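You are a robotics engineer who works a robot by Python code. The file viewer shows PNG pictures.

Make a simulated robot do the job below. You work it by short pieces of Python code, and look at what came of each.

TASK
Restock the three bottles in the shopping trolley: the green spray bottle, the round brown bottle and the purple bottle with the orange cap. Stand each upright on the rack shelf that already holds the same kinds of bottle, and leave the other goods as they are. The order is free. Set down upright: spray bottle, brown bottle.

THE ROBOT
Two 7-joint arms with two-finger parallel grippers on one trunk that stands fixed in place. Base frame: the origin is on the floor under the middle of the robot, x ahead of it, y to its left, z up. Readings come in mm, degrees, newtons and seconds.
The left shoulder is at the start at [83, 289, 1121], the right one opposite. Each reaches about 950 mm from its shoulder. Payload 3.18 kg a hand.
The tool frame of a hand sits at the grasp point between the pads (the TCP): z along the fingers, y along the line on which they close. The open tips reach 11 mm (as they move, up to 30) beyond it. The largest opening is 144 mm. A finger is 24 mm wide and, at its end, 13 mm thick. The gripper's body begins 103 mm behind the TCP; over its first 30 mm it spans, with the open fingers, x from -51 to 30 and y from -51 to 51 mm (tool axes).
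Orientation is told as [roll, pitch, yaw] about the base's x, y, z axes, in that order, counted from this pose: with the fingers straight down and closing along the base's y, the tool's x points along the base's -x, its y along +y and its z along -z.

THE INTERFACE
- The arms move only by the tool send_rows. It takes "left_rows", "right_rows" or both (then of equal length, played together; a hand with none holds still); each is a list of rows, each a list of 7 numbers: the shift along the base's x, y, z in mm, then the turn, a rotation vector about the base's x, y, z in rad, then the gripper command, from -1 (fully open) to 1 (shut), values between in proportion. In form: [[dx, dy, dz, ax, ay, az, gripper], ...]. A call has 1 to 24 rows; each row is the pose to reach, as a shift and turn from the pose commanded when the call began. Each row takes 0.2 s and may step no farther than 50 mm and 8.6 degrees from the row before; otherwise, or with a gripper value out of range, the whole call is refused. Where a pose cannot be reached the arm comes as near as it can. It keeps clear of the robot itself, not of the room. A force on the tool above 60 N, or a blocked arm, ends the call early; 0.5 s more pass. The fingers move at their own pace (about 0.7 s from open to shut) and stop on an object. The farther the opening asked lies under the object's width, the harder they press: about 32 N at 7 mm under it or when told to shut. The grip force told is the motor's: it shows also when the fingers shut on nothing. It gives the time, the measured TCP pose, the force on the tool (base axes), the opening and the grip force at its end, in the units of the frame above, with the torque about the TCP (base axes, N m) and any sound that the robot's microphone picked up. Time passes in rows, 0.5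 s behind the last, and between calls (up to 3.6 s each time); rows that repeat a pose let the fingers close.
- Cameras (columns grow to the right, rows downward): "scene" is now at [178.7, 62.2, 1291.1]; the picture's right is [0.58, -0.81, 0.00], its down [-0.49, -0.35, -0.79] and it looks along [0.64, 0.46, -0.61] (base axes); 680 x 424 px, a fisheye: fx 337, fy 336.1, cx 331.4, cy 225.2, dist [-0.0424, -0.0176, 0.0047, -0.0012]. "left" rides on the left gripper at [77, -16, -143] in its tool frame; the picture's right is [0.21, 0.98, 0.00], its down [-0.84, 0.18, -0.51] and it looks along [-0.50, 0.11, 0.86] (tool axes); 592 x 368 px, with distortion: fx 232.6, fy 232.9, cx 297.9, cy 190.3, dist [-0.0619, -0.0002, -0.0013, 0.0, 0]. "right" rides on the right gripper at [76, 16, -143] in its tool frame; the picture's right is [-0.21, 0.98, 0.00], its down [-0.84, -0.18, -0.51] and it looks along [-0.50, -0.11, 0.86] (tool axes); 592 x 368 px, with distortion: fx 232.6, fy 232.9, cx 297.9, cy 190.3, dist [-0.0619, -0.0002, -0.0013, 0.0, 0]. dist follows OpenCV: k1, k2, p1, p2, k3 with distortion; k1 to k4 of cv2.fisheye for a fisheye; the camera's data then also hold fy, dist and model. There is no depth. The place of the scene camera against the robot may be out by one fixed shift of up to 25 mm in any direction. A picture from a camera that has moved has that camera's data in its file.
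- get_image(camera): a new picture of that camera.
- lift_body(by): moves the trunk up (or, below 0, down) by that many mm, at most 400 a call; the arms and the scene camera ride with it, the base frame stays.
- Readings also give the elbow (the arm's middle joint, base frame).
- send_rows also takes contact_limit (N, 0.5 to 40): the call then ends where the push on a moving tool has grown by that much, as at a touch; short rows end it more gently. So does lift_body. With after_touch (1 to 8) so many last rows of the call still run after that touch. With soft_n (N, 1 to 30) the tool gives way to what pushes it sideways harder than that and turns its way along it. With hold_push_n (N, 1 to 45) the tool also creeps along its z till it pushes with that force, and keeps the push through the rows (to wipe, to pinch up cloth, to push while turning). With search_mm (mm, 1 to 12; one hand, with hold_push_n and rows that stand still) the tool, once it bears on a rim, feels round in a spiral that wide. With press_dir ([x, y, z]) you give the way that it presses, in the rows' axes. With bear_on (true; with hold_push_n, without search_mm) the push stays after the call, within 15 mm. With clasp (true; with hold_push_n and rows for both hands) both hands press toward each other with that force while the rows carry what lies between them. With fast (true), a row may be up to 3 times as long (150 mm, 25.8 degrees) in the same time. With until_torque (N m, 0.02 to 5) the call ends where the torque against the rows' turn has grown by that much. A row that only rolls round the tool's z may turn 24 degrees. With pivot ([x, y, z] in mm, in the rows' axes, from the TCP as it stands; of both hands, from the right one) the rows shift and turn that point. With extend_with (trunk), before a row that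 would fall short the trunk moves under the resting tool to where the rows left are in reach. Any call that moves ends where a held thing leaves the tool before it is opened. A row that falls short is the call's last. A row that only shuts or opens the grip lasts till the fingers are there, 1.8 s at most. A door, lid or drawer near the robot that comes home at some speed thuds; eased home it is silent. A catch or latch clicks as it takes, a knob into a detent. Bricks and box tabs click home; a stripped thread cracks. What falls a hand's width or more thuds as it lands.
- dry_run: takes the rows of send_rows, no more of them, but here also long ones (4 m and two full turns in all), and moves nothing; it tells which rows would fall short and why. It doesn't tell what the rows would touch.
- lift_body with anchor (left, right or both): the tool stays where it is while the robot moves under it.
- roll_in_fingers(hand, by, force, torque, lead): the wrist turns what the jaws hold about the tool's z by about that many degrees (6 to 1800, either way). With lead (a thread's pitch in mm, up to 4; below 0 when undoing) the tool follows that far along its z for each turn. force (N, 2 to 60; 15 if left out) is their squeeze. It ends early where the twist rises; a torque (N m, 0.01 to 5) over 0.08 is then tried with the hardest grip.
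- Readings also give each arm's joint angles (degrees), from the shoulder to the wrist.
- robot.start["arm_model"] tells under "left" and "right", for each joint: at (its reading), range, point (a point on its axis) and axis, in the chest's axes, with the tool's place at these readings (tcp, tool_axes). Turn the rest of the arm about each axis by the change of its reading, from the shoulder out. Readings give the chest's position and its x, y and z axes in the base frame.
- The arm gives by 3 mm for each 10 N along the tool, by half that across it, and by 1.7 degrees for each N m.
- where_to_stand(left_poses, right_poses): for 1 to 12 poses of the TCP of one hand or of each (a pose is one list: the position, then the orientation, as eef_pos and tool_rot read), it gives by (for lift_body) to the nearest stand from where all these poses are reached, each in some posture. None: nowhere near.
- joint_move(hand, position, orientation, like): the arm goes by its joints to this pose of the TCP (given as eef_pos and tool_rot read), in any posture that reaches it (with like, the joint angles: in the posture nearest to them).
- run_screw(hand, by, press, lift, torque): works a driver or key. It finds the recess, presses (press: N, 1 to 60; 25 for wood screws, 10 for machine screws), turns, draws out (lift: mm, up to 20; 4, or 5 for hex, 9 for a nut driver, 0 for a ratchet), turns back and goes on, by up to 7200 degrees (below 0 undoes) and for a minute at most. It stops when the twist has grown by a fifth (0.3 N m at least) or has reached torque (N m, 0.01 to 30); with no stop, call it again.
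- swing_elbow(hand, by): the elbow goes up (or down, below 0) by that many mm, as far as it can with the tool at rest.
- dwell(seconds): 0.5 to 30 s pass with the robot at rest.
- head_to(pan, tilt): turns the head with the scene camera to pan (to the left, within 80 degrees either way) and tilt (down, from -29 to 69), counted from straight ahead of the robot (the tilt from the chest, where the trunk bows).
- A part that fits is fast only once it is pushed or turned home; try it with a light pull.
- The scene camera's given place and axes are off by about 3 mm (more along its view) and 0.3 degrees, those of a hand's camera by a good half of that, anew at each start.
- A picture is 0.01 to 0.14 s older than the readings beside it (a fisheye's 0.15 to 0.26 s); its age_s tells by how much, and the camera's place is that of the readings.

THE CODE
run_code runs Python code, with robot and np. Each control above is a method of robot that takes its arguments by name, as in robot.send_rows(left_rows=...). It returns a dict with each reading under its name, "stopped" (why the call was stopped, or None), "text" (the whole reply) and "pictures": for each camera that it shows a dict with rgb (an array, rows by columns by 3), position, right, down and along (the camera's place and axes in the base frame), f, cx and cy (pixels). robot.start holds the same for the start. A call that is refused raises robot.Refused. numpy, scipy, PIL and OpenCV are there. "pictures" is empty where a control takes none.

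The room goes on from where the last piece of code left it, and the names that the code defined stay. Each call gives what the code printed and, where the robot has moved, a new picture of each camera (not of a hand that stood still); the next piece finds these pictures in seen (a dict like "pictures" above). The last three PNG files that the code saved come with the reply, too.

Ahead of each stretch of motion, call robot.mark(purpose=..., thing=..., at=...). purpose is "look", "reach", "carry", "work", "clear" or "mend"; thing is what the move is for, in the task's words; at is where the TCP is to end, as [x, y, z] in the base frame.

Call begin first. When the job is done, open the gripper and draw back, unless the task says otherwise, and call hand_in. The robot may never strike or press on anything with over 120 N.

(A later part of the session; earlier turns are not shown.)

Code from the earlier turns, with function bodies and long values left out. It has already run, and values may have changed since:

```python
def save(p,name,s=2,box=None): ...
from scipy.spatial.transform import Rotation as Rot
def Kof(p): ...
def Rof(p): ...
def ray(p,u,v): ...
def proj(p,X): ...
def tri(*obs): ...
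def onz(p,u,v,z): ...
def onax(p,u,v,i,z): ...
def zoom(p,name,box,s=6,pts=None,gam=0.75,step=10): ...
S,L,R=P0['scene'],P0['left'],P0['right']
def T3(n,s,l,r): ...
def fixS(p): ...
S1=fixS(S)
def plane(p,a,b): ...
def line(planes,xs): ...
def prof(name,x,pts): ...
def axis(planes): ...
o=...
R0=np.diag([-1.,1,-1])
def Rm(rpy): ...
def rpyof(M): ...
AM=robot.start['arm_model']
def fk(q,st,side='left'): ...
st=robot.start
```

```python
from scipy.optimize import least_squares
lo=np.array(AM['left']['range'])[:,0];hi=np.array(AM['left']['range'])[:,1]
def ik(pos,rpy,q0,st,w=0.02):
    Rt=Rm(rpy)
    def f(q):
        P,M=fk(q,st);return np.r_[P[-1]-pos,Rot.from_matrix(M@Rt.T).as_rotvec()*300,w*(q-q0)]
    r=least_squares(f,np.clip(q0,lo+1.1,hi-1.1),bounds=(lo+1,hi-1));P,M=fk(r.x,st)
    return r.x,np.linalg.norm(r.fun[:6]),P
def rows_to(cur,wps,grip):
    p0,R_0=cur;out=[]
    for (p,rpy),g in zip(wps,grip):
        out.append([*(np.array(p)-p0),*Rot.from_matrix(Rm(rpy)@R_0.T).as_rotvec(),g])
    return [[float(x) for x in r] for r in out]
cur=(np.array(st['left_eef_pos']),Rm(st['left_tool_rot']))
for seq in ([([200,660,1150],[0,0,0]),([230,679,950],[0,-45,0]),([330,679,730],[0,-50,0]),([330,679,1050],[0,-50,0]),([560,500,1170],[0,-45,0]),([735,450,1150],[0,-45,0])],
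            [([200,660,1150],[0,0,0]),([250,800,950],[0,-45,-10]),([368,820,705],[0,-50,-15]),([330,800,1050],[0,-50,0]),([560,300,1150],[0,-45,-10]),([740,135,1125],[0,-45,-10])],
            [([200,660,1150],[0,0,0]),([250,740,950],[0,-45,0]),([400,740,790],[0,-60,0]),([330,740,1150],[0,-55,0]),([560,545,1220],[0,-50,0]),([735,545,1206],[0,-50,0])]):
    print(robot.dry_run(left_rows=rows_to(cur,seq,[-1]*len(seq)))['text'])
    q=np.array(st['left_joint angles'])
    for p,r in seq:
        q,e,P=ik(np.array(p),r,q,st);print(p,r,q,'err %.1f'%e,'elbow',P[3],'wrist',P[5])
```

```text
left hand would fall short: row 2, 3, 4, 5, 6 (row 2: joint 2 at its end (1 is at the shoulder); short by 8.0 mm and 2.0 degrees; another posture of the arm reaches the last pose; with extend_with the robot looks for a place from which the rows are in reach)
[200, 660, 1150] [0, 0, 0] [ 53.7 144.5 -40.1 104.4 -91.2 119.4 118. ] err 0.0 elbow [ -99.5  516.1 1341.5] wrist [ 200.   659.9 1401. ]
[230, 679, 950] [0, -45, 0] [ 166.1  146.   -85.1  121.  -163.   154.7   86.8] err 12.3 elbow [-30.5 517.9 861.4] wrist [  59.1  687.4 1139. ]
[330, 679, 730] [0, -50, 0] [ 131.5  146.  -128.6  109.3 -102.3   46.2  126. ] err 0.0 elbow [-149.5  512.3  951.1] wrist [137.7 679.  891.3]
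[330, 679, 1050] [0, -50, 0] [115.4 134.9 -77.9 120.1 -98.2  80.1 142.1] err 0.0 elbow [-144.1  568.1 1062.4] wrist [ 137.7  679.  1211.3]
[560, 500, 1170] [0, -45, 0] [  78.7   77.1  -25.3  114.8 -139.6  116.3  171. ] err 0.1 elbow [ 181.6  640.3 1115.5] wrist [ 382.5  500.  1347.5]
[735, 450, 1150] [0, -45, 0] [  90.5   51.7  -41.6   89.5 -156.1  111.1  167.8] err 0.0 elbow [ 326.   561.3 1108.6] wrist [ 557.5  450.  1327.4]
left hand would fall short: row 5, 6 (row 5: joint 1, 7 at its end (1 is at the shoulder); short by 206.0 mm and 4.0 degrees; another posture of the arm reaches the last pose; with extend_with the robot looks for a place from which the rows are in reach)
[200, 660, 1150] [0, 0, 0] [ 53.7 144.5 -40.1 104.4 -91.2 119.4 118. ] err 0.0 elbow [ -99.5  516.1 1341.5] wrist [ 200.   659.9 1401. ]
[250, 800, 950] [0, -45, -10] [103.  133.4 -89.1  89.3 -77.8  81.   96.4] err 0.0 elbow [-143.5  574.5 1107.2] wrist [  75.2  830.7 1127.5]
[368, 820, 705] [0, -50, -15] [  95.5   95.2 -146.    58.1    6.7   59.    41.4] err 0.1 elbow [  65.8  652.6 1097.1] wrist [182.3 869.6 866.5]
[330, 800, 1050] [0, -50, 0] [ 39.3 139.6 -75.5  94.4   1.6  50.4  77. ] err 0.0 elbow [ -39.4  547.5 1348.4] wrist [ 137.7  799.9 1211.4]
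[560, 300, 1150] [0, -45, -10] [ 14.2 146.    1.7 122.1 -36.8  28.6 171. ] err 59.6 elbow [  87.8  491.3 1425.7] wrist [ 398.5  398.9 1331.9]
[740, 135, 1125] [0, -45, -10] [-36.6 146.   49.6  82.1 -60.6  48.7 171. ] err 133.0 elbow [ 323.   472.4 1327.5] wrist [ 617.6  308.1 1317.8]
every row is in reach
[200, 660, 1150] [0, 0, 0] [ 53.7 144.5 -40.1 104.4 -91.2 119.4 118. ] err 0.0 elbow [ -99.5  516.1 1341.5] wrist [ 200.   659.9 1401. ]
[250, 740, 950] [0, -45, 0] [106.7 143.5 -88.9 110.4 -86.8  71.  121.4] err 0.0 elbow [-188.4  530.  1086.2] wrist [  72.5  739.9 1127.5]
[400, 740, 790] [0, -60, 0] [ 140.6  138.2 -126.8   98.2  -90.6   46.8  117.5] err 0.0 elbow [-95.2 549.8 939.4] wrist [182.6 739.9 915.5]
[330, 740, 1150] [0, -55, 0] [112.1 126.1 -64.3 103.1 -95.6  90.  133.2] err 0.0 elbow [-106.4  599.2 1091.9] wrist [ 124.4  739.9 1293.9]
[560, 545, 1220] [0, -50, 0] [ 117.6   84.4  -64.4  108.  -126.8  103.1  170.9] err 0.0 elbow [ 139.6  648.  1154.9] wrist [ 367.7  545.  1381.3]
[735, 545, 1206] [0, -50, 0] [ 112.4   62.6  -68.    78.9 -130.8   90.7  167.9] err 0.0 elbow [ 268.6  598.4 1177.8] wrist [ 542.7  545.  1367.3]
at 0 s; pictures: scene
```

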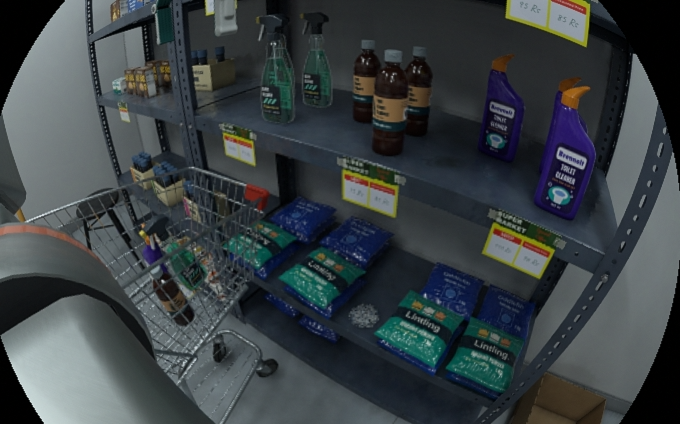

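```python
m=AM['left'];Pj=np.array(m['point'],float);Aj=np.array(m['axis'],float);Aj/=np.linalg.norm(Aj,axis=1)[:,None];q_at=np.array(m['at'])
Sh=Pj[1];Wr=Pj[5];Mt=np.array(m['tool_axes']).T;u_,s_,v_=np.linalg.svd(Mt);Mt=u_@v_
def rod(a,t):
    K=np.array([[0,-a[2],a[1]],[a[2],0,-a[0]],[-a[1],a[0],0]]);return np.eye(3)+np.sin(t)*K+(1-np.cos(t))*K@K
def cr(a,b): return np.array([a[1]*b[2]-a[2]*b[1],a[2]*b[0]-a[0]*b[2],a[0]*b[1]-a[1]*b[0]])
def sp1(k,p,q):
    p=p-k*(k@p);q=q-k*(k@q);return np.arctan2(k@cr(p,q),p@q)
def dec(M,a,b,c):
    # rod(a)rod(b)rod(c)=M
    h=a@M@c;cp=b*(b@c);A=a@(c-cp);B=a@cr(b,c);C=h-a@cp;r=np.hypot(A,B)
    if abs(C)>r:return []
    out=[]
    for s in(1,-1):
        t2=np.arctan2(B,A)+s*np.arccos(C/r);R2=rod(b,t2);t1=sp1(a,R2@c,M@c);t3=-sp1(c,R2.T@a,M.T@a);out.append(np.degrees([t1,t2,t3]))
    return out
def wrap(q): return (q+180)%360-180
def allik(pos,M,st,dz=0,step=5):
    C=np.array(st['chest axes']).T;c=np.array(st['chest position'])+[0,0,dz]
    Mc=C.T@M;w=C.T@(np.array(pos)-251*M[:,2]-c)-Sh;D=np.linalg.norm(w)
    b=Aj[3];e=Pj[3]-Sh;f=Wr-Pj[3];fp=b*(b@f);A=2*e@(f-fp);B=2*e@cr(b,f);Cc=D*D-e@e-f@f-2*e@fp;r=np.hypot(A,B)
    if abs(Cc)>r:return []
    sol=[]
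    for s in(1,-1):
        t4=np.arctan2(B,A)+s*np.arccos(Cc/r);q4=wrap(q_at[3]+np.degrees(t4))
        if not lo[3]<q4<hi[3]:continue
        R4=rod(b,t4);w0=e+R4@f;ax=cr(w0,w);ax/=np.linalg.norm(ax);Ra=rod(ax,np.arccos(np.clip(w0@w/D/D,-1,1)))
        for sw in range(0,360,step):
            Rs=rod(w/D,np.radians(sw))@Ra
            for t in dec(Rs,*Aj[:3]):
                qa=wrap(q_at[:3]+t)
                if np.any(qa<lo[:3])or np.any(qa>hi[:3]):continue
                for tw in dec((Rs@R4).T@Mc@Mt.T,*Aj[4:]):
                    q=np.r_[qa,q4,wrap(q_at[4:]+tw)]
                    mg=min((q-lo).min(),(hi-q).min())
                    if mg>0:sol.append((q,mg,C@(Sh+Rs@e)+c,C@(Sh+w)+c))
    return sol
def rimpts():
    xs=np.arange(-60,640,10.)
    return np.r_[np.c_[xs,453.6+.2477*xs,990.8-.232*xs],np.c_[xs,977.3-.08*xs,975-.207*xs]]
RIM=rimpts()
def segd(a,b,P):
    d=b-a;t=np.clip((P-a)@d/(d@d),0,1);return np.linalg.norm(P-a-t[:,None]*d,axis=1).min()
def show(pos,rpy,flip=False,dz=0,step=10,st_=None):
    M=Rm(rpy)@(np.diag([-1.,-1,1]) if flip else np.eye(3));s=allik(pos,M,st_ or st,dz,step)
    print(pos,rpy,'flip' if flip else '',dz,len(s))
    for q,mg,e,w in s:
        if mg>2: print('   ',np.round(q),'mg %.0f'%mg,'elb',np.round(e),'rim %.0f'%segd(e,w,RIM))
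for fl in (False,True):
    show([330,679,730],[0,-50,0],fl,step=15)
    show([735,450,1150],[0,-45,0],fl,step=15)
    show([740,135,1125],[0,-45,-10],fl,step=15)
```

```text
[  77.  118. -123.  109. -119.  -15.   23.] mg 24 elb [ -58.  623. 1161.] rim 184
    [  52.  112. -109.  109.  -94.  -29.   12.] mg 35 elb [   0.  636. 1197.] rim 184
    [ 20. 111. -88. 109. -80. -44.  13.] mg 35 elb [  66.  640. 1219.] rim 182
    [-12. 113. -68. 109.  81.  59. 167.] mg 5 elb [ 135.  635. 1226.] rim 177
    [-12. 113. -68. 109. -68. -59.  19.] mg 34 elb [ 135.  635. 1226.] rim 177
    [-36. 119. -56. 109.  82.  74. 165.] mg 7 elb [ 203.  620. 1217.] rim 169
    [-36. 119. -56. 109. -56. -74.  26.] mg 28 elb [ 203.  620. 1217.] rim 169
    [144.  61. 124. 109.  82.  74. 165.] mg 7 elb [ 203.  620. 1217.] rim 169
    [144.  61. 124. 109. -56. -74.  26.] mg 23 elb [ 203.  620. 1217.] rim 169
    [-53. 126. -50. 109.  84.  89. 163.] mg 9 elb [ 264.  598. 1193.] rim 158
    [-53. 126. -50. 109. -44. -89.  36.] mg 13 elb [ 264.  598. 1193.] rim 158
    [127.  54. 130. 109.  84.  89. 163.] mg 9 elb [ 264.  598. 1193.] rim 158
    [127.  54. 130. 109. -44. -89.  36.] mg 17 elb [ 264.  598. 1193.] rim 158
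    [113.  46. 131. 109.  84. 105. 161.] mg 11 elb [ 315.  569. 1156.] rim 140
    [ 113.   46.  131.  109.  -30. -105.   47.] mg 16 elb [ 315.  569. 1156.] rim 140
    [101.  39. 130. 109.  84. 120. 160.] mg 12 elb [ 353.  535. 1108.] rim 113
    [ 101.   39.  130.  109.  -13. -120.   62.] mg 17 elb [ 353.  535. 1108.] rim 113
    [ 89.  31. 127. 109.  84. 136. 158.] mg 14 elb [ 374.  499. 1052.] rim 78
    [  89.   31.  127.  109.    7. -136.   81.] mg 20 elb [ 374.  499. 1052.] rim 78
    [ 78.  25. 123. 109.  82. 154. 155.] mg 10 elb [377. 463. 993.] rim 36
    [  78.   25.  123.  109.   32. -154.  105.] mg 10 elb [377. 463. 993.] rim 36
    [  33.    8.   97.  109.  137.  161. -155.] mg 3 elb [226. 368. 795.] rim 104
    [  33.    8.   97.  109.   99. -161.  167.] mg 3 elb [226. 368. 795.] rim 104
    [  21.    7.   89.  109.   96. -142.  163.] mg 9 elb [160. 364. 773.] rim 122
    [  10.    8.   82.  109.   96. -126.  161.] mg 11 elb [ 91. 369. 766.] rim 135
    [  -2.   10.   74.  109. -156.  110.  -92.] mg 8 elb [ 23. 384. 774.] rim 143
    [  -2.   10.   74.  109.   96. -110.  159.] mg 13 elb [ 23. 384. 774.] rim 143
    [ -13.   14.   67.  109. -141.   95.  -79.] mg 23 elb [-38. 406. 798.] rim 147
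    [-13.  14.  67. 109.  96. -95. 158.] mg 14 elb [-38. 406. 798.] rim 147
    [ -24.   19.   61.  109. -128.   79.  -69.] mg 35 elb [-89. 435. 835.] rim 147
    [-24.  19.  61. 109.  97. -79. 156.] mg 16 elb [-89. 435. 835.] rim 147
    [ -35.   26.   56.  109. -116.   64.  -61.] mg 31 elb [-126.  469.  884.] rim 137
    [-35.  26.  56. 109.  99. -64. 154.] mg 18 elb [-126.  469.  884.] rim 137
    [ -46.   33.   52.  109. -105.   49.  -55.] mg 20 elb [-147.  505.  939.] rim 124
    [-46.  33.  52. 109. 101. -49. 151.] mg 20 elb [-147.  505.  939.] rim 124
    [ 122.  140. -131.  109.  -92.   34.  -52.] mg 7 elb [-151.  541.  999.] rim 132
    [ 122.  140. -131.  109.  106.  -34.  146.] mg 7 elb [-151.  541.  999.] rim 132
    [-58.  40.  49. 109. -92.  34. -52.] mg 8 elb [-151.  541.  999.] rim 132
    [-58.  40.  49. 109. 106. -34. 146.] mg 8 elb [-151.  541.  999.] rim 132
    [ 110.  132. -131.  109.  -72.   20.  -56.] mg 15 elb [-136.  574. 1058.] rim 157
    [ 110.  132. -131.  109.  118.  -20.  134.] mg 15 elb [-136.  574. 1058.] rim 157
[735, 450, 1150] [0, -45, 0] flip 0 38
    [-17. 137.  24.  90. -79.  45.  15.] mg 10 elb [ 230.  526. 1358.] rim 411
    [ -17.  137.   24.   90.  125.  -45. -141.] mg 10 elb [ 230.  526. 1358.] rim 411
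    [152. -14. 134.  90.  64.  57. -84.] mg 9 elb [ 317.  224. 1396.] rim 468
    [152. -14. 134.  90. -86. -57. 127.] mg 9 elb [ 317.  224. 1396.] rim 468
    [144. -20. 121.  90.  71.  70. -89.] mg 3 elb [ 345.  190. 1357.] rim 468
    [144. -20. 121.  90. -71. -70. 129.] mg 3 elb [ 345.  190. 1357.] rim 468
    [101. -20.  60.  90.  87. 124. -98.] mg 3 elb [ 434.  190. 1152.] rim 419
    [ 101.  -20.   60.   90.   -6. -124.  168.] mg 3 elb [ 434.  190. 1152.] rim 419
    [ 93. -14.  46.  90.  91. 137. -98.] mg 9 elb [ 442.  224. 1105.] rim 380
    [ 86.  -6.  34.  90.  96. 148. -97.] mg 16 elb [ 444.  268. 1067.] rim 328
    [  86.   -6.   34.   90.   37. -148. -156.] mg 16 elb [ 444.  268. 1067.] rim 328
    [ 82.   3.  23.  90. 104. 156. -92.] mg 8 elb [ 438.  319. 1040.] rim 271
    [  82.    3.   23.   90.   59. -156. -138.] mg 8 elb [ 438.  319. 1040.] rim 271
    [ 79.  13.  12.  90. 119. 157. -81.] mg 7 elb [ 425.  375. 1026.] rim 216
    [  79.   13.   12.   90.   75. -157. -126.] mg 7 elb [ 425.  375. 1026.] rim 216
    [ 77.  23.   1.  90. 141. 149. -63.] mg 15 elb [ 406.  430. 1026.] rim 170
    [  77.   23.    1.   90.   83. -149. -120.] mg 15 elb [ 406.  430. 1026.] rim 170
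    [  78.   33.  -10.   90.   89. -138. -119.] mg 26 elb [ 383.  481. 1040.] rim 147
    [  82.   43.  -24.   90.   92. -125. -119.] mg 39 elb [ 356.  526. 1068.] rim 155
    [  90.   51.  -40.   90. -157.  112.  -13.] mg 7 elb [ 328.  560. 1106.] rim 189
    [  90.   51.  -40.   90.   96. -112. -120.] mg 52 elb [ 328.  560. 1106.] rim 189
    [ 103.   58.  -63.   90. -141.   98.   -2.] mg 23 elb [ 300.  581. 1153.] rim 234
    [ 103.   58.  -63.   90.   99.  -98. -122.] mg 50 elb [ 300.  581. 1153.] rim 234
    [ -57.  120.   90.   90. -126.   85.    7.] mg 9 elb [ 275.  588. 1205.] rim 282
    [ -57.  120.   90.   90.  103.  -85. -124.] mg 9 elb [ 275.  588. 1205.] rim 282
    [ 123.   60.  -90.   90. -126.   85.    7.] mg 38 elb [ 275.  588. 1205.] rim 282
    [ 123.   60.  -90.   90.  103.  -85. -124.] mg 47 elb [ 275.  588. 1205.] rim 282
    [ -38.  122.   63.   90. -111.   71.   13.] mg 25 elb [ 254.  581. 1259.] rim 328
    [ -38.  122.   63.   90.  108.  -71. -128.] mg 25 elb [ 254.  581. 1259.] rim 328
    [ 142.   58. -117.   90. -111.   71.   13.] mg 28 elb [ 254.  581. 1259.] rim 328
    [ 142.   58. -117.   90.  108.  -71. -128.] mg 28 elb [ 254.  581. 1259.] rim 328
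    [-25. 129.  40.  90. -96.  58.  16.] mg 18 elb [ 239.  560. 1311.] rim 372
    [ -25.  129.   40.   90.  115.  -58. -133.] mg 18 elb [ 239.  560. 1311.] rim 372
    [ 155.   51. -140.   90.  -96.   58.   16.] mg 7 elb [ 239.  560. 1311.] rim 372
    [ 155.   51. -140.   90.  115.  -58. -133.] mg 7 elb [ 239.  560. 1311.] rim 372
[740, 135, 1125] [0, -45, -10] flip 0 20
    [ 154.   14. -142.   93.  -83.   40.   46.] mg 5 elb [ 308.  361. 1401.] rim 489
    [ 154.   14. -142.   93.  118.  -40. -113.] mg 5 elb [ 308.  361. 1401.] rim 489
    [ 74. -15.  -4.  93. 112. 150. -62.] mg 8 elb [ 414.  192. 1002.] rim 364
    [  74.  -15.   -4.   93.   55. -150. -119.] mg 8 elb [ 414.  192. 1002.] rim 364
    [ 76.  -5. -14.  93. 128. 149. -49.] mg 15 elb [ 428.  251. 1006.] rim 315
    [  76.   -5.  -14.   93.   70. -149. -107.] mg 15 elb [ 428.  251. 1006.] rim 315
    [ 79.   5. -25.  93. 147. 142. -33.] mg 17 elb [ 435.  307. 1025.] rim 274
    [  79.    5.  -25.   93.   79. -142. -101.] mg 22 elb [ 435.  307. 1025.] rim 274
    [  85.   14.  -37.   93.   84. -132.  -98.] mg 32 elb [ 436.  358. 1057.] rim 250
    [  92.   22.  -50.   93.   88. -120.  -97.] mg 44 elb [ 431.  400. 1100.] rim 250
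    [ 102.   27.  -65.   93. -156.  107.   15.] mg 8 elb [ 419.  430. 1152.] rim 274
    [ 102.   27.  -65.   93.   92. -107.  -97.] mg 50 elb [ 419.  430. 1152.] rim 274
    [ 113.   30.  -81.   93. -141.   93.   26.] mg 23 elb [ 402.  445. 1207.] rim 314
    [113.  30. -81.  93.  95. -93. -98.] mg 51 elb [ 402.  445. 1207.] rim 314
    [ 125.   30.  -98.   93. -127.   80.   35.] mg 37 elb [ 381.  446. 1264.] rim 361
    [ 125.   30.  -98.   93.   99.  -80. -100.] mg 45 elb [ 381.  446. 1264.] rim 361
    [ 137.   27. -114.   93. -113.   66.   42.] mg 33 elb [ 357.  431. 1317.] rim 408
    [ 137.   27. -114.   93.  103.  -66. -102.] mg 33 elb [ 357.  431. 1317.] rim 408
    [ 147.   22. -129.   93.  -99.   53.   46.] mg 18 elb [ 332.  402. 1364.] rim 451
    [ 147.   22. -129.   93.  109.  -53. -106.] mg 18 elb [ 332.  402. 1364.] rim 451
at 0 s; pictures: none, as the robot has not moved
```

```python
def show(pos,rpy,flip=False,dz=0,step=15,st_=None,minrim=90,fil=lambda q,e:True):
    M=Rm(rpy)@(np.diag([-1.,-1,1]) if flip else np.eye(3));s=allik(pos,M,st_ or st,dz,step)
    print(pos,rpy,'flip' if flip else '',dz,len(s))
    for q,mg,e,w in s:
        r=segd(e,w,RIM)
        if mg>2 and r>minrim and e[2]>950 and e[1]>330 and fil(q,e): print(' ',*q.round().astype(int),'| m%.0f'%mg,'e',*e.round().astype(int),'r%.0f'%r)
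show([330,679,730],[0,-50,0])
show([368,820,705],[0,-50,-15])
show([400,740,790],[0,-60,0])
show([735,450,1150],[0,-45,0])
show([735,545,1206],[0,-50,0])
show([740,135,1125],[0,-45,-10])
```

```text
[330, 679, 730] [0, -50, 0]  0 47
  96 125 -129 109 -20 10 83 | m18 e -104 602 1114 r179
  77 118 -123 109 53 16 15 | m24 e -58 623 1161 r184
  77 118 -123 109 -119 -15 -157 | m15 e -58 623 1161 r184
  52 112 -109 109 71 29 -3 | m35 e 0 636 1197 r184
  52 112 -109 109 -94 -29 -168 | m4 e 0 636 1197 r184
  20 111 -88 109 78 44 -9 | m35 e 66 640 1219 r182
  20 111 -88 109 -80 -44 -167 | m5 e 66 640 1219 r182
  -12 113 -68 109 81 59 -13 | m34 e 135 635 1226 r177
  -12 113 -68 109 -68 -59 -161 | m11 e 135 635 1226 r177
  -36 119 -56 109 82 74 -15 | m28 e 203 620 1217 r169
  -36 119 -56 109 -56 -74 -154 | m18 e 203 620 1217 r169
  144 61 124 109 82 74 -15 | m23 e 203 620 1217 r169
  144 61 124 109 -56 -74 -154 | m18 e 203 620 1217 r169
  -53 126 -50 109 84 89 -17 | m13 e 264 598 1193 r158
  -53 126 -50 109 -44 -89 -144 | m13 e 264 598 1193 r158
  127 54 130 109 84 89 -17 | m17 e 264 598 1193 r158
  127 54 130 109 -44 -89 -144 | m17 e 264 598 1193 r158
  113 46 131 109 84 105 -19 | m16 e 315 569 1156 r140
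  113 46 131 109 -30 -105 -133 | m16 e 315 569 1156 r140
  101 39 130 109 84 120 -20 | m17 e 353 535 1108 r113
  101 39 130 109 -13 -120 -118 | m17 e 353 535 1108 r113
  122 140 -131 109 -92 34 128 | m7 e -151 541 999 r132
  122 140 -131 109 106 -34 -34 | m7 e -151 541 999 r132
  -58 40 49 109 -92 34 128 | m8 e -151 541 999 r132
  -58 40 49 109 106 -34 -34 | m8 e -151 541 999 r132
  110 132 -131 109 -72 20 124 | m15 e -136 574 1058 r157
  110 132 -131 109 118 -20 -46 | m15 e -136 574 1058 r157
[368, 820, 705] [0, -50, -15]  0 44
  -36 63 33 58 -59 64 71 | m30 e -4 622 1000 r115
  -36 63 33 58 155 -64 -74 | m9 e -4 622 1000 r115
  -45 69 28 58 -40 59 65 | m21 e 7 635 1033 r115
  -55 76 24 58 -20 57 56 | m11 e 26 645 1063 r115
  47 93 -106 58 16 61 36 | m41 e 85 654 1106 r115
  47 93 -106 58 -130 -61 -111 | m34 e 85 654 1106 r115
  -42 96 -29 58 31 68 27 | m24 e 120 652 1117 r115
  -42 96 -29 58 -112 -68 -116 | m24 e 120 652 1117 r115
  -61 103 -24 58 44 75 20 | m5 e 157 646 1118 r115
  -61 103 -24 58 -94 -75 -118 | m5 e 157 646 1118 r115
  90 59 142 58 72 104 6 | m5 e 249 610 1072 r115
  90 59 142 58 -42 -104 -109 | m5 e 249 610 1072 r115
  82 54 136 58 80 114 4 | m11 e 266 595 1043 r115
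  82 54 136 58 -24 -114 -101 | m11 e 266 595 1043 r115
  74 49 129 58 89 123 3 | m18 e 275 579 1010 r101
  74 49 129 58 -6 -123 -91 | m18 e 275 579 1010 r101
  152 122 -141 58 -78 71 75 | m6 e -5 607 966 r115
  152 122 -141 58 142 -71 -66 | m6 e -5 607 966 r115
  -28 58 39 58 -78 71 75 | m38 e -5 607 966 r115
  -28 58 39 58 142 -71 -66 | m22 e -5 607 966 r115
[400, 740, 790] [0, -60, 0]  0 55
  102 120 -125 98 -9 19 73 | m22 e -74 617 1097 r201
  81 114 -117 98 33 23 36 | m30 e -38 632 1147 r219
  81 114 -117 98 -135 -23 -132 | m29 e -38 632 1147 r219
  53 110 -101 98 55 34 16 | m37 e 10 640 1188 r223
  53 110 -101 98 -107 -34 -147 | m25 e 10 640 1188 r223
  22 110 -82 98 67 47 6 | m37 e 67 641 1217 r222
  22 110 -82 98 -89 -47 -149 | m23 e 67 641 1217 r222
  -7 113 -66 98 73 61 0 | m34 e 128 634 1231 r218
  -7 113 -66 98 -74 -61 -147 | m25 e 128 634 1231 r218
  -29 119 -56 98 77 76 -4 | m28 e 190 620 1231 r211
  -29 119 -56 98 -60 -76 -141 | m28 e 190 620 1231 r211
  151 61 124 98 77 76 -4 | m19 e 190 620 1231 r211
  151 61 124 98 -60 -76 -141 | m19 e 190 620 1231 r211
  -46 125 -52 98 80 90 -6 | m20 e 249 600 1216 r200
  -46 125 -52 98 -47 -90 -133 | m20 e 249 600 1216 r200
  134 55 128 98 80 90 -6 | m19 e 249 600 1216 r200
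  134 55 128 98 -47 -90 -133 | m19 e 249 600 1216 r200
  -59 132 -52 98 83 105 -8 | m7 e 300 576 1186 r184
  -59 132 -52 98 -32 -105 -123 | m7 e 300 576 1186 r184
  121 48 128 98 83 105 -8 | m19 e 300 576 1186 r184
  121 48 128 98 -32 -105 -123 | m19 e 300 576 1186 r184
  108 41 127 98 85 119 -10 | m20 e 339 548 1145 r161
  108 41 127 98 -15 -119 -109 | m20 e 339 548 1145 r161
  97 35 123 98 86 134 -11 | m24 e 365 520 1094 r129
  97 35 123 98 5 -134 -92 | m24 e 365 520 1094 r129
  131 133 -128 98 -77 37 116 | m14 e -102 571 983 r141
  131 133 -128 98 122 -37 -45 | m14 e -102 571 983 r141
  -49 47 52 98 -77 37 116 | m17 e -102 571 983 r141
  -49 47 52 98 122 -37 -45 | m17 e -102 571 983 r141
  118 126 -128 98 -51 25 104 | m19 e -96 597 1041 r166
  118 126 -128 98 141 -25 -63 | m19 e -96 597 1041 r166
  -62 54 52 98 -51 25 104 | m4 e -96 597 1041 r166
  -62 54 52 98 141 -25 -63 | m4 e -96 597 1041 r166
[735, 450, 1150] [0, -45, 0]  0 36
  -17 137 24 90 -79 45 -165 | m7 e 230 526 1358 r411
  -17 137 24 90 125 -45 39 | m10 e 230 526 1358 r411
  79 13 12 90 119 157 99 | m7 e 425 375 1026 r216
  79 13 12 90 75 -157 54 | m7 e 425 375 1026 r216
  77 23 1 90 141 149 117 | m15 e 406 430 1026 r170
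  77 23 1 90 83 -149 60 | m15 e 406 430 1026 r170
  78 33 -10 90 89 -138 61 | m26 e 383 481 1040 r147
  82 43 -24 90 92 -125 61 | m39 e 356 526 1068 r155
  90 51 -40 90 -157 112 167 | m5 e 328 560 1106 r189
  90 51 -40 90 96 -112 60 | m52 e 328 560 1106 r189
  103 58 -63 90 99 -98 58 | m54 e 300 581 1153 r234
  -57 120 90 90 103 -85 56 | m9 e 275 588 1205 r282
  123 60 -90 90 103 -85 56 | m47 e 275 588 1205 r282
  -38 122 63 90 -111 71 -167 | m5 e 254 581 1259 r328
  -38 122 63 90 108 -71 52 | m25 e 254 581 1259 r328
  142 58 -117 90 -111 71 -167 | m5 e 254 581 1259 r328
  142 58 -117 90 108 -71 52 | m28 e 254 581 1259 r328
  -25 129 40 90 -96 58 -164 | m8 e 239 560 1311 r372
  -25 129 40 90 115 -58 47 | m18 e 239 560 1311 r372
  155 51 -140 90 -96 58 -164 | m7 e 239 560 1311 r372
  155 51 -140 90 115 -58 47 | m7 e 239 560 1311 r372
[735, 545, 1206] [0, -50, 0]  0 39
  -13 132 21 79 135 -48 21 | m15 e 206 552 1343 r395
  -10 141 7 79 -48 39 167 | m5 e 207 516 1380 r427
  -10 141 7 79 153 -39 7 | m6 e 207 516 1380 r427
  160 5 142 79 48 50 101 | m5 e 282 339 1424 r490
  160 5 142 79 -106 -50 -52 | m5 e 282 339 1424 r490
  96 4 40 79 105 140 83 | m24 e 446 332 1124 r314
  96 4 40 79 33 -140 12 | m24 e 446 332 1124 r314
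  90 11 28 79 116 145 90 | m19 e 437 375 1096 r264
  90 11 28 79 52 -145 26 | m19 e 437 375 1096 r264
  87 20 18 79 131 145 101 | m19 e 421 421 1078 r219
  87 20 18 79 67 -145 36 | m19 e 421 421 1078 r219
  85 29 7 79 150 139 115 | m14 e 398 467 1073 r185
  85 29 7 79 77 -139 42 | m25 e 398 467 1073 r185
  85 38 -5 79 84 -130 44 | m34 e 371 510 1079 r172
  87 47 -19 79 90 -119 45 | m45 e 340 547 1097 r182
  94 55 -36 79 -153 107 156 | m11 e 309 576 1126 r209
  94 55 -36 79 96 -107 44 | m57 e 309 576 1126 r209
  107 61 -59 79 -136 95 165 | m7 e 278 595 1164 r246
  107 61 -59 79 101 -95 42 | m63 e 278 595 1164 r246
  -54 116 92 79 107 -83 40 | m12 e 251 602 1207 r285
  126 64 -88 79 107 -83 40 | m44 e 251 602 1207 r285
  -35 118 63 79 114 -70 36 | m29 e 229 597 1254 r324
  145 62 -117 79 114 -70 36 | m25 e 229 597 1254 r324
  -21 124 39 79 123 -59 30 | m23 e 214 580 1300 r361
  159 56 -141 79 123 -59 30 | m6 e 214 580 1300 r361
[740, 135, 1125] [0, -45, -10]  0 20
  154 14 -142 93 -83 40 -134 | m5 e 308 361 1401 r489
  154 14 -142 93 118 -40 67 | m5 e 308 361 1401 r489
  85 14 -37 93 84 -132 82 | m32 e 436 358 1057 r250
  92 22 -50 93 88 -120 83 | m44 e 431 400 1100 r250
  102 27 -65 93 -156 107 -165 | m7 e 419 430 1152 r274
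  102 27 -65 93 92 -107 83 | m50 e 419 430 1152 r274
  113 30 -81 93 -141 93 -154 | m18 e 402 445 1207 r314
  113 30 -81 93 95 -93 82 | m51 e 402 445 1207 r314
  125 30 -98 93 -127 80 -145 | m27 e 381 446 1264 r361
  125 30 -98 93 99 -80 80 | m45 e 381 446 1264 r361
  137 27 -114 93 -113 66 -138 | m33 e 357 431 1317 r408
  137 27 -114 93 103 -66 78 | m33 e 357 431 1317 r408
  147 22 -129 93 -99 53 -134 | m18 e 332 402 1364 r451
  147 22 -129 93 109 -53 74 | m18 e 332 402 1364 r451
at 0 s; pictures: none, as the robot has not moved
```

```python
camp=np.array([77,-16,-143.]);cama=np.array([[0.21,0.98,0],[-0.84,0.18,-0.51],[-0.5,0.11,0.86]]).T
M0=Rm(st['left_tool_rot']);camp=M0.T@(L['position']-st['left_eef_pos']);cama=M0.T@Rof(L);print(camp,cama)
def vcam(pos,M):
    p=dict(L);p['position']=np.array(pos)+M@camp;A=M@cama;p['right'],p['down'],p['along']=A.T;return p
show([200,690,1100],[0,0,0],step=10)
show([230,690,980],[0,-35,0],step=10)
show([250,680,860],[0,-48,0],step=10)
qa=np.array(st['left_joint angles']);qb=np.array([30,125,-90,115,80,50,-10.])
for t in np.linspace(0,1,9):
    P,M=fk(qa+(qb-qa)*t,st);print('%.2f'%t,P[-1],rpyof(M),'el',P[3],np.round(vcam(P[-1],M)['along']*100))
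```

```text
[  75.8  -16.1 -142.6] [[ 0.2 -0.8 -0.5]
 [ 1.   0.2  0.1]
 [-0.  -0.5  0.9]]
[200, 690, 1100] [0, 0, 0]  0 26
  67 133 -45 105 -110 129 117 | m14 e -103 569 1263 r293
  60 138 -46 105 -98 118 120 | m9 e -102 547 1302 r319
  60 138 -46 105 161 -118 19 | m3 e -102 547 1302 r319
  52 144 -48 105 -88 108 120 | m3 e -93 523 1339 r347
  52 144 -48 105 161 -108 9 | m3 e -93 523 1339 r347
  167 8 94 105 0 80 62 | m3 e 217 369 1452 r440
  167 8 94 105 -134 -80 -72 | m3 e 217 369 1452 r440
  160 8 88 105 7 85 53 | m10 e 257 368 1433 r437
  160 8 88 105 -124 -85 -78 | m10 e 257 368 1433 r437
  152 8 83 105 12 91 43 | m18 e 295 371 1408 r432
  152 8 83 105 -114 -91 -83 | m18 e 295 371 1408 r432
  144 9 78 105 16 98 34 | m26 e 327 379 1378 r424
  144 9 78 105 -104 -98 -86 | m26 e 327 379 1378 r424
  137 11 73 105 18 106 25 | m33 e 355 390 1345 r412
  137 11 73 105 -94 -106 -88 | m33 e 355 390 1345 r412
  130 14 68 105 19 116 15 | m37 e 376 405 1308 r394
  130 14 68 105 -83 -116 -87 | m37 e 376 405 1308 r394
  122 17 63 105 18 127 5 | m37 e 389 423 1269 r369
  122 17 63 105 -72 -127 -85 | m37 e 389 423 1269 r369
  115 21 59 105 13 140 -8 | m24 e 396 444 1230 r334
  115 21 59 105 -58 -140 -79 | m24 e 396 444 1230 r334
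  108 25 55 105 2 159 -27 | m5 e 395 466 1191 r292
  108 25 55 105 -38 -159 -67 | m5 e 395 466 1191 r292
  76 128 -45 105 -125 143 111 | m19 e -96 590 1224 r269
[230, 690, 980] [0, -35, 0]  0 32
  165 25 86 120 46 80 15 | m5 e 208 472 1412 r304
  165 25 86 120 -88 -80 -119 | m5 e 208 472 1412 r304
  156 26 85 120 48 91 8 | m14 e 251 476 1387 r304
  156 26 85 120 -78 -91 -118 | m14 e 251 476 1387 r304
  147 27 83 120 47 103 1 | m23 e 289 480 1355 r303
  147 27 83 120 -68 -103 -115 | m23 e 289 480 1355 r303
  138 28 82 120 46 115 -6 | m24 e 321 486 1317 r299
  138 28 82 120 -58 -115 -110 | m24 e 321 486 1317 r299
  128 29 81 120 42 129 -15 | m24 e 345 493 1274 r292
  128 29 81 120 -45 -129 -102 | m24 e 345 493 1274 r292
  119 31 80 120 34 146 -27 | m18 e 362 500 1228 r278
  119 31 80 120 -28 -146 -90 | m18 e 362 500 1228 r278
  139 140 -82 120 -132 126 115 | m7 e -119 546 960 r129
  139 140 -82 120 137 -126 24 | m7 e -119 546 960 r129
  -41 40 98 120 -132 126 115 | m24 e -119 546 960 r129
  -41 40 98 120 137 -126 24 | m24 e -119 546 960 r129
  128 141 -81 120 -120 113 122 | m6 e -151 540 998 r134
  128 141 -81 120 134 -113 16 | m6 e -151 540 998 r134
  -52 39 99 120 -120 113 122 | m14 e -151 540 998 r134
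  -52 39 99 120 134 -113 16 | m14 e -151 540 998 r134
  118 143 -80 120 -110 101 126 | m4 e -175 533 1041 r151
  118 143 -80 120 132 -101 9 | m4 e -175 533 1041 r151
  -62 37 100 120 -110 101 126 | m4 e -175 533 1041 r151
  -62 37 100 120 132 -101 9 | m4 e -175 533 1041 r151
  107 144 -79 120 -100 89 129 | m3 e -192 526 1087 r174
  107 144 -79 120 133 -89 2 | m3 e -192 526 1087 r174
[250, 680, 860] [0, -48, 0]  0 54
  79 144 -106 120 -39 26 100 | m3 e -179 528 1207 r200
  79 144 -106 120 154 -26 -66 | m3 e -179 528 1207 r200
  69 141 -106 120 -12 23 78 | m6 e -151 539 1247 r210
  59 139 -105 120 17 24 51 | m8 e -116 549 1282 r213
  59 139 -105 120 -151 -24 -116 | m8 e -116 549 1282 r213
  48 137 -103 120 37 30 31 | m10 e -76 558 1310 r213
  48 137 -103 120 -128 -30 -134 | m10 e -76 558 1310 r213
  36 136 -100 120 49 38 18 | m11 e -31 565 1331 r214
  36 136 -100 120 -111 -38 -143 | m11 e -31 565 1331 r214
  25 134 -98 120 56 48 8 | m13 e 17 571 1344 r214
  25 134 -98 120 -99 -48 -147 | m13 e 17 571 1344 r214
  13 133 -94 120 60 58 2 | m14 e 67 575 1349 r214
  13 133 -94 120 -89 -58 -148 | m14 e 67 575 1349 r214
  0 133 -91 120 63 69 -4 | m14 e 117 576 1345 r213
  0 133 -91 120 -80 -69 -146 | m14 e 117 576 1345 r213
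  -12 133 -87 120 64 80 -9 | m14 e 165 576 1332 r213
  -12 133 -87 120 -71 -80 -144 | m14 e 165 576 1332 r213
  -24 134 -84 120 64 91 -13 | m13 e 211 573 1312 r212
  -24 134 -84 120 -62 -91 -140 | m13 e 211 573 1312 r212
  156 46 96 120 64 91 -13 | m14 e 211 573 1312 r212
  156 46 96 120 -62 -91 -140 | m14 e 211 573 1312 r212
  -36 135 -81 120 63 103 -18 | m12 e 252 569 1284 r209
  -36 135 -81 120 -53 -103 -134 | m12 e 252 569 1284 r209
  144 45 99 120 63 103 -18 | m24 e 252 569 1284 r209
  144 45 99 120 -53 -103 -134 | m24 e 252 569 1284 r209
  -47 136 -78 120 61 115 -23 | m11 e 288 562 1250 r205
  -47 136 -78 120 -42 -115 -126 | m11 e 288 562 1250 r205
  133 44 102 120 61 115 -23 | m24 e 288 562 1250 r205
  133 44 102 120 -42 -115 -126 | m24 e 288 562 1250 r205
  -58 138 -76 120 58 129 -29 | m8 e 318 554 1211 r198
  -58 138 -76 120 -29 -129 -117 | m8 e 318 554 1211 r198
  122 42 104 120 58 129 -29 | m24 e 318 554 1211 r198
  122 42 104 120 -29 -129 -117 | m24 e 318 554 1211 r198
  111 40 105 120 52 145 -38 | m19 e 340 545 1167 r185
  111 40 105 120 -12 -145 -102 | m19 e 340 545 1167 r185
  -54 25 77 120 -104 73 121 | m12 e -195 471 972 r112
  -54 25 77 120 117 -73 -18 | m12 e -195 471 972 r112
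  -63 27 76 120 -95 62 123 | m3 e -209 481 1019 r124
  -63 27 76 120 119 -62 -23 | m3 e -209 481 1019 r124
0.00 [ 407.5  460.1 1280. ] [-0.  -0.1 -0.1] el [  92.6  503.5 1417.2] [ 50.  10. -86.]
0.12 [ 401.6  451.8 1229.9] [-17.2  -2.6 -19.1] el [  84.2  520.  1404.5] [ 45. -32. -83.]
0.25 [ 404.5  440.2 1197. ] [-31.3 -18.3 -29.1] el [  75.3  535.9 1390.6] [ 46. -66. -60.]
0.38 [ 420.6  439.4 1178.5] [-39.9 -39.7 -28.1] el [  66.   550.8 1375.6] [ 52. -82. -25.]
0.50 [ 447.   463.6 1163.4] [-45.9 -60.  -16.8] el [  56.3  564.5 1359.7] [ 64. -76.   9.]
0.62 [ 471.4  518.7 1135.1] [-52.6 -74.7   4.5] el [  46.4  576.9 1343.2] [ 76. -56.  32.]
0.75 [ 475.   597.5 1079.1] [-46.5 -81.5  18.3] el [  36.6  587.6 1326.4] [ 87. -29.  39.]
0.88 [439.9 678.7 991.2] [ -5.2 -78.4  -2.6] el [  27.1  596.9 1309.6] [95. -1. 31.]
1.00 [357.3 734.8 882.1] [ 12.4 -64.2  -3.3] el [  18.1  604.6 1293.1] [97. 23.  9.]
at 0 s; pictures: none, as the robot has not moved
```

```python
def fk2(q,st):
    Rc=np.eye(3);tc=np.zeros(3);pts=[];axs=[]
    for i in range(7):
        p=Rc@Pj[i]+tc;a=Rc@Aj[i];pts.append(p);axs.append(a);Ri=rod(a,np.radians(q[i]-q_at[i]));Rc=Ri@Rc;tc=Ri@(tc-p)+p
    pts.append(Rc@np.array(m['tcp'])+tc);C=np.array(st['chest axes']).T;c=np.array(st['chest position'])
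    return np.array(pts)@C.T+c,C@Rc@Mt,np.array(axs)@C.T
def step_ik(q,pos,M,st,it=12):
    q=q.copy()
    for k in range(it):
        P,Mq,Ax=fk2(q,st);e=np.r_[pos-P[-1],Rot.from_matrix(M@Mq.T).as_rotvec()*300]
        if np.linalg.norm(e)<.2:break
        J=np.r_[np.cross(Ax,P[-1]-P[:7]).T,300*Ax.T];free=np.ones(7,bool)
        for _ in range(3):
            Jf=J*free;dq=np.degrees(Jf.T@np.linalg.solve(Jf@Jf.T+25*np.eye(6),e));bad=((q+dq>hi-1)|(q+dq<lo+1))&free
            if not bad.any():break
            free&=~bad
        q=np.clip(q+dq*min(1,8/max(1e-9,abs(dq).max())),lo+1,hi-1)
    return q,np.linalg.norm(e),P
def sim(q,wps,st_=None,n=12,verbose=True):
    s=st_ or st;q=np.array(q,float);P,M,_=fk2(q,s);p0=P[-1];r0=rpyof(M);Q=[q]
    for w in wps:
        p1=np.array(w[:3],float);r1=np.array(w[3:],float);me=0;ez=1e9;rm=1e9;mg=1e9;dq=0
        for t in np.linspace(0,1,n+1)[1:]:
            qn,e,P=step_ik(q,p0+(p1-p0)*t,Rm(r0+(r1-r0)*t),s);dq+=abs(qn-q).max();q=qn;me=max(me,e);ez=min(ez,P[3][2]);rm=min(rm,segd(P[3],P[5],RIM));mg=min(mg,(q-lo).min(),(hi-q).min());Q.append(q)
        if verbose:print(*w,'| q',*q.round().astype(int),'| err %.0f mg %.0f rim %.0f dq %.0f'%(me,mg,rm,dq),'el',*P[3].round().astype(int),'wr',*P[5].round().astype(int))
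        p0,r0=p1,r1
    return np.array(Q)
def near(pose,qlike,st_=None):
    s=allik(pose[:3],Rm(pose[3:]),st_ or st,0,3);return min(s,key=lambda x:np.linalg.norm(x[0]-qlike))[0]
for yaw in (0,10,20):
  for like in ([50,115,-105,110,75,30,0],[15,115,-85,110,75,50,0]):
    g=[328,679,715,0,-45,yaw];q=near(g,like);print('yaw',yaw,q)
    sim(q,[[305,670,760,0,-45,yaw],[310,670,900,0,-45,yaw],[400,680,1050,0,-43,yaw],[500,600,1150,0,-41,yaw/2],[590,480,1170,0,-41,0],[735,450,1140,0,-41,0]])
```

```text
yaw 0 [  48.1  111.2 -104.8  109.    74.6   23.3   -1.4]
305 670 760 0 -45 0 | q 45 119 -102 116 70 23 3 | err 0 mg 28 rim 178 dq 8 el -11 621 1241 wr 128 670 938
310 670 900 0 -45 0 | q 26 139 -84 124 54 32 28 | err 0 mg 8 rim 179 dq 25 el 12 549 1368 wr 133 670 1078
400 680 1050 0 -43 0 | q 34 146 -59 114 -9 32 107 | err 0 mg 1 rim 225 dq 80 el -22 515 1388 wr 229 680 1234
500 600 1150 0 -41 0.0 | q 27 146 -31 109 -36 41 148 | err 0 mg 1 rim 345 dq 41 el 18 508 1407 wr 335 600 1339
590 480 1170 0 -41 0 | q 13 146 -8 106 -45 41 170 | err 17 mg 1 rim 418 dq 29 el 95 497 1421 wr 428 499 1362
735 450 1140 0 -41 0 | q -16 146 11 82 -47 43 170 | err 26 mg 1 rim 437 dq 29 el 242 489 1383 wr 576 479 1334
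yaw 0 [ 14.7 110.4 -82.9 109.   80.8  38.   -7.5]
305 670 760 0 -45 0 | q 15 118 -86 116 78 41 -6 | err 0 mg 28 rim 177 dq 8 el 72 624 1267 wr 128 670 938
310 670 900 0 -45 0 | q 10 141 -82 123 63 46 15 | err 0 mg 6 rim 178 dq 23 el 83 541 1386 wr 133 670 1078
400 680 1050 0 -43 0 | q 34 146 -59 114 -10 32 108 | err 0 mg 1 rim 225 dq 93 el -23 516 1387 wr 229 680 1234
500 600 1150 0 -41 0.0 | q 27 145 -31 109 -36 41 148 | err 0 mg 1 rim 345 dq 40 el 17 508 1406 wr 335 600 1339
590 480 1170 0 -41 0 | q 13 145 -8 106 -46 41 170 | err 17 mg 2 rim 417 dq 29 el 95 498 1421 wr 428 499 1363
735 450 1140 0 -41 0 | q -17 145 12 82 -47 44 170 | err 26 mg 2 rim 436 dq 29 el 242 490 1382 wr 576 479 1334
yaw 10 [ 37.4 110.7 -97.7 114.4 104.9  29.9 -25. ]
305 670 760 0 -45 10 | q 38 119 -98 121 101 29 -22 | err 0 mg 23 rim 149 dq 8 el 8 622 1251 wr 130 639 938
310 670 900 0 -45 10 | q 35 140 -85 129 76 17 19 | err 0 mg 7 rim 149 dq 41 el -28 545 1357 wr 135 639 1078
400 680 1050 0 -43 10 | q 38 146 -57 120 -33 23 143 | err 0 mg 1 rim 201 dq 124 el -41 516 1379 wr 231 650 1234
500 600 1150 0 -41 5.0 | q 28 146 -30 111 -44 39 160 | err 0 mg 1 rim 332 dq 29 el 15 506 1408 wr 336 586 1339
590 480 1170 0 -41 0 | q 13 146 -8 107 -45 41 171 | err 15 mg 1 rim 418 dq 22 el 95 496 1422 wr 428 497 1362
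735 450 1140 0 -41 0 | q -16 146 11 82 -47 43 171 | err 24 mg 1 rim 438 dq 29 el 242 488 1384 wr 576 477 1334
yaw 10 [  9.8 111.  -78.9 114.4 101.1  41.2 -20.4]
305 670 760 0 -45 10 | q 10 119 -83 121 97 44 -17 | err 0 mg 23 rim 149 dq 8 el 84 622 1271 wr 130 639 938
310 670 900 0 -45 10 | q 11 143 -81 129 81 40 9 | err 0 mg 4 rim 149 dq 28 el 77 534 1393 wr 135 639 1078
400 680 1050 0 -43 10 | q 38 146 -57 120 -33 23 143 | err 0 mg 1 rim 201 dq 135 el -41 515 1380 wr 231 650 1234
500 600 1150 0 -41 5.0 | q 28 146 -30 111 -44 39 160 | err 0 mg 1 rim 332 dq 29 el 15 506 1408 wr 336 586 1339
590 480 1170 0 -41 0 | q 13 146 -8 107 -46 41 171 | err 15 mg 1 rim 418 dq 22 el 95 496 1422 wr 428 497 1362
735 450 1140 0 -41 0 | q -16 146 11 82 -47 43 171 | err 24 mg 1 rim 438 dq 29 el 242 488 1384 wr 576 477 1334
yaw 20 [ 30.6 109.9 -92.  119.1 124.2  38.2 -39.1]
305 670 760 0 -45 20 | q 31 118 -93 126 121 37 -36 | err 0 mg 18 rim 119 dq 8 el 27 624 1256 wr 138 609 938
310 670 900 0 -45 20 | q 36 141 -83 134 125 16 -22 | err 0 mg 6 rim 118 dq 24 el -30 542 1359 wr 143 609 1078
400 680 1050 0 -43 20 | q 44 143 -54 124 118 -27 24 | err 5 mg 1 rim 180 dq 120 el -60 527 1359 wr 239 621 1234
500 600 1150 0 -41 10.0 | q 32 139 -25 113 137 -46 25 | err 0 mg 4 rim 323 dq 29 el 4 538 1377 wr 338 571 1339
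590 480 1170 0 -41 0 | q 13 141 -3 109 141 -44 27 | err 0 mg 6 rim 394 dq 22 el 93 517 1407 wr 425 480 1359
735 450 1140 0 -41 0 | q -16 146 14 86 142 -42 27 | err 0 mg 1 rim 434 dq 29 el 240 487 1386 wr 570 450 1329
yaw 20 [  2.4 111.3 -72.1 119.1 117.5  47.6 -29.8]
305 670 760 0 -45 20 | q 4 119 -77 126 112 50 -26 | err 0 mg 18 rim 119 dq 8 el 104 620 1273 wr 138 609 938
310 670 900 0 -45 20 | q 11 144 -78 134 102 38 -1 | err 0 mg 3 rim 118 dq 27 el 81 527 1399 wr 143 609 1078
400 680 1050 0 -43 20 | q 44 143 -54 124 118 -27 24 | err 5 mg 1 rim 180 dq 160 el -60 527 1359 wr 239 621 1234
500 600 1150 0 -41 10.0 | q 32 139 -25 113 137 -46 25 | err 0 mg 4 rim 323 dq 29 el 4 538 1377 wr 338 571 1339
590 480 1170 0 -41 0 | q 13 141 -3 109 141 -44 27 | err 0 mg 6 rim 394 dq 22 el 93 517 1407 wr 425 480 1359
735 450 1140 0 -41 0 | q -16 146 14 86 142 -42 27 | err 0 mg 1 rim 434 dq 29 el 240 487 1386 wr 570 450 1329
at 0 s; pictures: none, as the robot has not moved
```

```python
keys=np.array([[10,700,990],[60,560,900],[60,900,900],[330,680,790],[370,800,800],[-100,720,1050]])
for pose in ([190,670,1130,0,0,0],[170,690,1130,0,0,-30],[170,700,1130,-10,5,-35],[170,720,1140,-10,0,-50]):
    print(pose);Q=sim(qa,[pose]);print(proj(vcam(pose[:3],Rm(pose[3:])),keys).round().tolist())
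    for A in ([285,665,930,0,-45,18],):
        qA=near(A,[25,138,-85,125,110,25,-10]);print('qA',qA)
        for t in np.linspace(0,1,9)[1:]:
            P,M,_=fk2(Q[-1]+(qA-Q[-1])*t,st);print('   %.2f'%t,P[-1],rpyof(M),'el',P[3])
```

```text
[190, 670, 1130, 0, 0, 0]
190 670 1130 0 0 0 | q 63 138 -41 106 -104 129 116 | err 0 mg 7 rim 311 dq 60 el -111 547 1291 wr 190 670 1381
[[370.0, -51.0], [235.0, -5.0], [470.0, 60.0], [289.0, 165.0], [336.0, 191.0], [388.0, -46.0]]
qA [ 62.9 147.  -88.5 135.6  86.9 -12.8  21.4]
   0.12 [ 232.4  617.4 1101.4] [ -8.4 -13.3 -21.4] el [-115.2  543.8 1291.8]
   0.25 [ 279.9  564.1 1096.6] [ -8.6 -32.9 -35. ] el [-119.4  540.3 1292.1]
   0.38 [ 328.7  531.9 1114. ] [  0.2 -52.4 -44. ] el [-123.9  536.5 1292.3]
   0.50 [ 371.4  537.8 1136.2] [ 17.6 -66.8 -51.9] el [-128.5  532.4 1292.5]
   0.62 [ 396.6  581.3 1137.8] [ 33.1 -74.  -51.8] el [-133.3  528.1 1292.6]
   0.75 [ 392.1  639.9 1099.6] [ 24.3 -73.8 -26. ] el [-138.2  523.4 1292.8]
   0.88 [ 352.6  678.1 1022.4] [  8.3 -63.4   3.5] el [-143.3  518.4 1292.9]
   1.00 [284.8 664.8 929.8] [  0. -45.  18.] el [-148.5  513.  1293.1]
[170, 690, 1130, 0, 0, -30]
170 690 1130 0 0 -30 | q 63 140 -45 103 -104 128 82 | err 0 mg 7 rim 313 dq 66 el -119 538 1296 wr 170 690 1381
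[[255.0, -34.0], [189.0, 68.0], [427.0, -19.0], [315.0, 171.0], [371.0, 174.0], [236.0, -123.0]]
qA [ 62.9 147.  -88.5 135.6  86.9 -12.8  21.4]
   0.12 [ 218.9  639.2 1101.2] [ -0.1 -15.6 -48.3] el [-122.1  535.9 1295.3]
   0.25 [ 271.7  587.3 1096. ] [  8.9 -32.7 -62.1] el [-125.4  533.3 1295.1]
   0.38 [ 323.3  555.4 1112.6] [ 25.8 -46.9 -73.4] el [-128.8  530.5 1294.8]
   0.50 [ 366.3  559.6 1134. ] [ 45.5 -56.9 -80.1] el [-132.4  527.6 1294.4]
   0.62 [ 390.4  598.9 1135.1] [ 56.8 -64.1 -74.7] el [-136.2  524.3 1294.1]
   0.75 [ 385.9  651.6 1097.3] [ 45.1 -68.3 -46.4] el [-140.2  520.8 1293.7]
   0.88 [ 348.5  683.5 1021.1] [ 16.8 -62.1  -5.2] el [-144.3  517.1 1293.4]
   1.00 [284.8 664.8 929.8] [  0. -45.  18.] el [-148.5  513.  1293.1]
[170, 700, 1130, -10, 5, -35]
170 700 1130 -10 5 -35 | q 50 139 -44 95 -103 133 68 | err 0 mg 7 rim 346 dq 74 el -70 543 1334 wr 213 723 1376
[[262.0, 3.0], [216.0, 98.0], [434.0, -2.0], [338.0, 193.0], [397.0, 195.0], [213.0, -151.0]]
qA [ 62.9 147.  -88.5 135.6  86.9 -12.8  21.4]
   0.12 [ 213.4  656.9 1096.5] [ -7.8 -12.5 -51.2] el [ -79.4  540.4 1330.6]
   0.25 [ 266.7  610.4 1084.4] [  3.6 -29.7 -63.4] el [ -89.2  537.2 1326.5]
   0.38 [ 321.6  579.9 1095.5] [ 22.  -43.2 -73.4] el [ -99.   533.9 1322. ]
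   0.50 [ 367.   582.1 1115.4] [ 42.  -52.4 -78.6] el [-108.9  530.2 1317. ]
   0.62 [ 390.8  617.5 1119.7] [ 53.9 -59.5 -72.5] el [-118.9  526.4 1311.6]
   0.75 [ 384.   665.4 1087.8] [ 46.1 -64.6 -47.4] el [-128.8  522.2 1305.9]
   0.88 [ 345.7  691.3 1017.3] [ 19.6 -60.7  -7.8] el [-138.7  517.8 1299.7]
   1.00 [284.8 664.8 929.8] [  0. -45.  18.] el [-148.5  513.  1293.1]
[170, 720, 1140, -10, 0, -50]
170 720 1140 -10 0 -50 | q 48 139 -45 89 -102 133 48 | err 0 mg 8 rim 349 dq 94 el -62 546 1337 wr 203 748 1387
[[222.0, 27.0], [213.0, 120.0], [390.0, -40.0], [353.0, 177.0], [412.0, 165.0], [128.0, -97.0]]
qA [ 62.9 147.  -88.5 135.6  86.9 -12.8  21.4]
   0.12 [ 215.4  680.3 1106.6] [ -2.5 -14.7 -65.2] el [ -72.7  542.5 1333.1]
   0.25 [ 269.9  636.3 1093.3] [ 12.7 -27.5 -77.2] el [ -83.5  539.1 1328.9]
   0.38 [ 324.5  606.2 1102.2] [ 32.2 -37.1 -85.4] el [ -94.4  535.4 1324.2]
   0.50 [ 368.3  606.2 1119.9] [ 50.3 -44.7 -86.9] el [-105.3  531.5 1319. ]
   0.62 [ 390.   637.2 1122.4] [ 60.3 -52.7 -78.2] el [-116.2  527.3 1313.3]
   0.75 [ 381.9  679.1 1089.1] [ 52.8 -60.4 -53.6] el [-127.1  522.8 1307. ]
   0.88 [ 343.9  698.2 1017.7] [ 24.1 -59.6 -12.3] el [-137.8  518.1 1300.3]
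   1.00 [284.8 664.8 929.8] [  0. -45.  18.] el [-148.5  513.  1293.1]
at 0 s; pictures: none, as the robot has not moved
```

```python
from scipy.spatial.transform import Slerp
ST=dict(st);GR={'left':-1.0,'right':-1.0};LOG=[]
def upd(r):
    global ST
    for k,v in r.items():
        if k not in('pictures','text'):ST[k]=v
    LOG.append(r);return r
def gcmd(gap): return float(np.clip(1-2*gap/144,-1,1))
def brief(r,h='left'):
    print('t',r.get('time'),'stop',r['stopped'],'pos',r[h+'_eef_pos'],'rot',r[h+'_tool_rot'],'F',r[h+'_wrist_force'],'M',r[h+'_moment'],'gap',r[h+'_finger_gap'],'gf',r[h+'_gripper_force'],'q',r[h+'_joint angles'],'el',r[h+'_elbow'],'chest',r.get('chest position'))
    for l in r['text'].split('\n'):
        if not l.startswith(('left_','right_','time','trunk travel','chest','head pan')):print('  >',l)
def mkrows(wps,h='left',v=40,w=7,g=None,smooth=2,ease=True,start=None):
    p0=np.array(ST[h+'_eef_pos'],float) if start is None else np.array(start[:3],float);M0=Rm(ST[h+'_tool_rot'] if start is None else start[3:])
    Ps=[p0]+[np.array(x[:3],float) for x in wps];Rs=Rot.from_matrix([M0]+[Rm(x[3:6]) for x in wps])
    vs=[x[6] if len(x)>6 else v for x in wps]
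    T=np.r_[0,np.cumsum([max(np.linalg.norm(Ps[i+1]-Ps[i])/vs[i],np.degrees((Rs[i+1]*Rs[i].inv()).magnitude())/w,1e-3) for i in range(len(wps))])]
    sl=Slerp(T,Rs);Ps=np.array(Ps);n=int(np.ceil(T[-1]))+(1 if ease else 0);rows=[]
    if ease and n>2:
        sp=np.ones(n);sp[0]=sp[-1]=.5;tt=np.cumsum(sp)/sp.sum()*T[-1]
    else: tt=np.arange(1,n+1)/n*T[-1]
    g0=GR[h];g1=g0 if g is None else g
    for t in tt:
        t=min(t,T[-1]);hw=min(smooth/2,t,T[-1]-t);ts=np.clip(t+np.linspace(-hw,hw,7),0,T[-1])
        p=np.array([np.interp(ts,T,Ps[:,k]).mean() for k in range(3)]);M=sl(ts).mean().as_matrix()
        rows.append([*map(float,p-p0),*map(float,Rot.from_matrix(M@M0.T).as_rotvec()),float(g1)])
    return rows
def rebase(rows,last):
    Rl=Rot.from_rotvec(last[3:6]);return [[*map(float,np.array(r[:3])-last[:3]),*map(float,(Rot.from_rotvec(r[3:6])*Rl.inv()).as_rotvec()),r[6]] for r in rows]
def go(wps,h='left',dry=False,g=None,v=40,w=7,smooth=2,**kw):
    rows=mkrows(wps,h,v,w,g,smooth)
    if dry:
        k=int(np.ceil(len(rows)/24));rr=rows[::-1][::k][::-1];print(len(rows),'rows:',robot.dry_run(**{h+'_rows':rr})['text']);return
    while rows:
        r=upd(robot.send_rows(**{h+'_rows':rows[:24]},**kw));GR[h]=rows[0][6];brief(r,h)
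        if r['stopped']:break
        rows=rebase(rows[24:],rows[23]) if len(rows)>24 else []
    return r
w1=[[145,700,1135,-10,5,-35]]
go(w1,dry=True)
robot.mark(purpose='look',thing='shopping trolley and its three bottles',at=w1[0][:3])
r=go(w1)
L1=robot.get_image(camera='left')['pictures']['left']
save(L1,'l.png',2.7)
```

```text
11 rows: every row is in reach
t 2.8 stop None pos [145.4, 700.1, 1134.6] rot [-9.8, 4.7, -35.1] F [-1.5, 0.3, 0.1] M [0.0, -0.02, 0.01] gap 143.9 gf 0.1 q [52.2, 141.9, -46.7, 95.7, -103.8, 133.8, 65.1] el [-87.9, 531.4, 1334.9] chest [63.5, 0.0, 1125.2]
  > left joints allow a turn about the tool's z of: [230.0, -120.0]
at 3 s; pictures: scene, left, l.png
```

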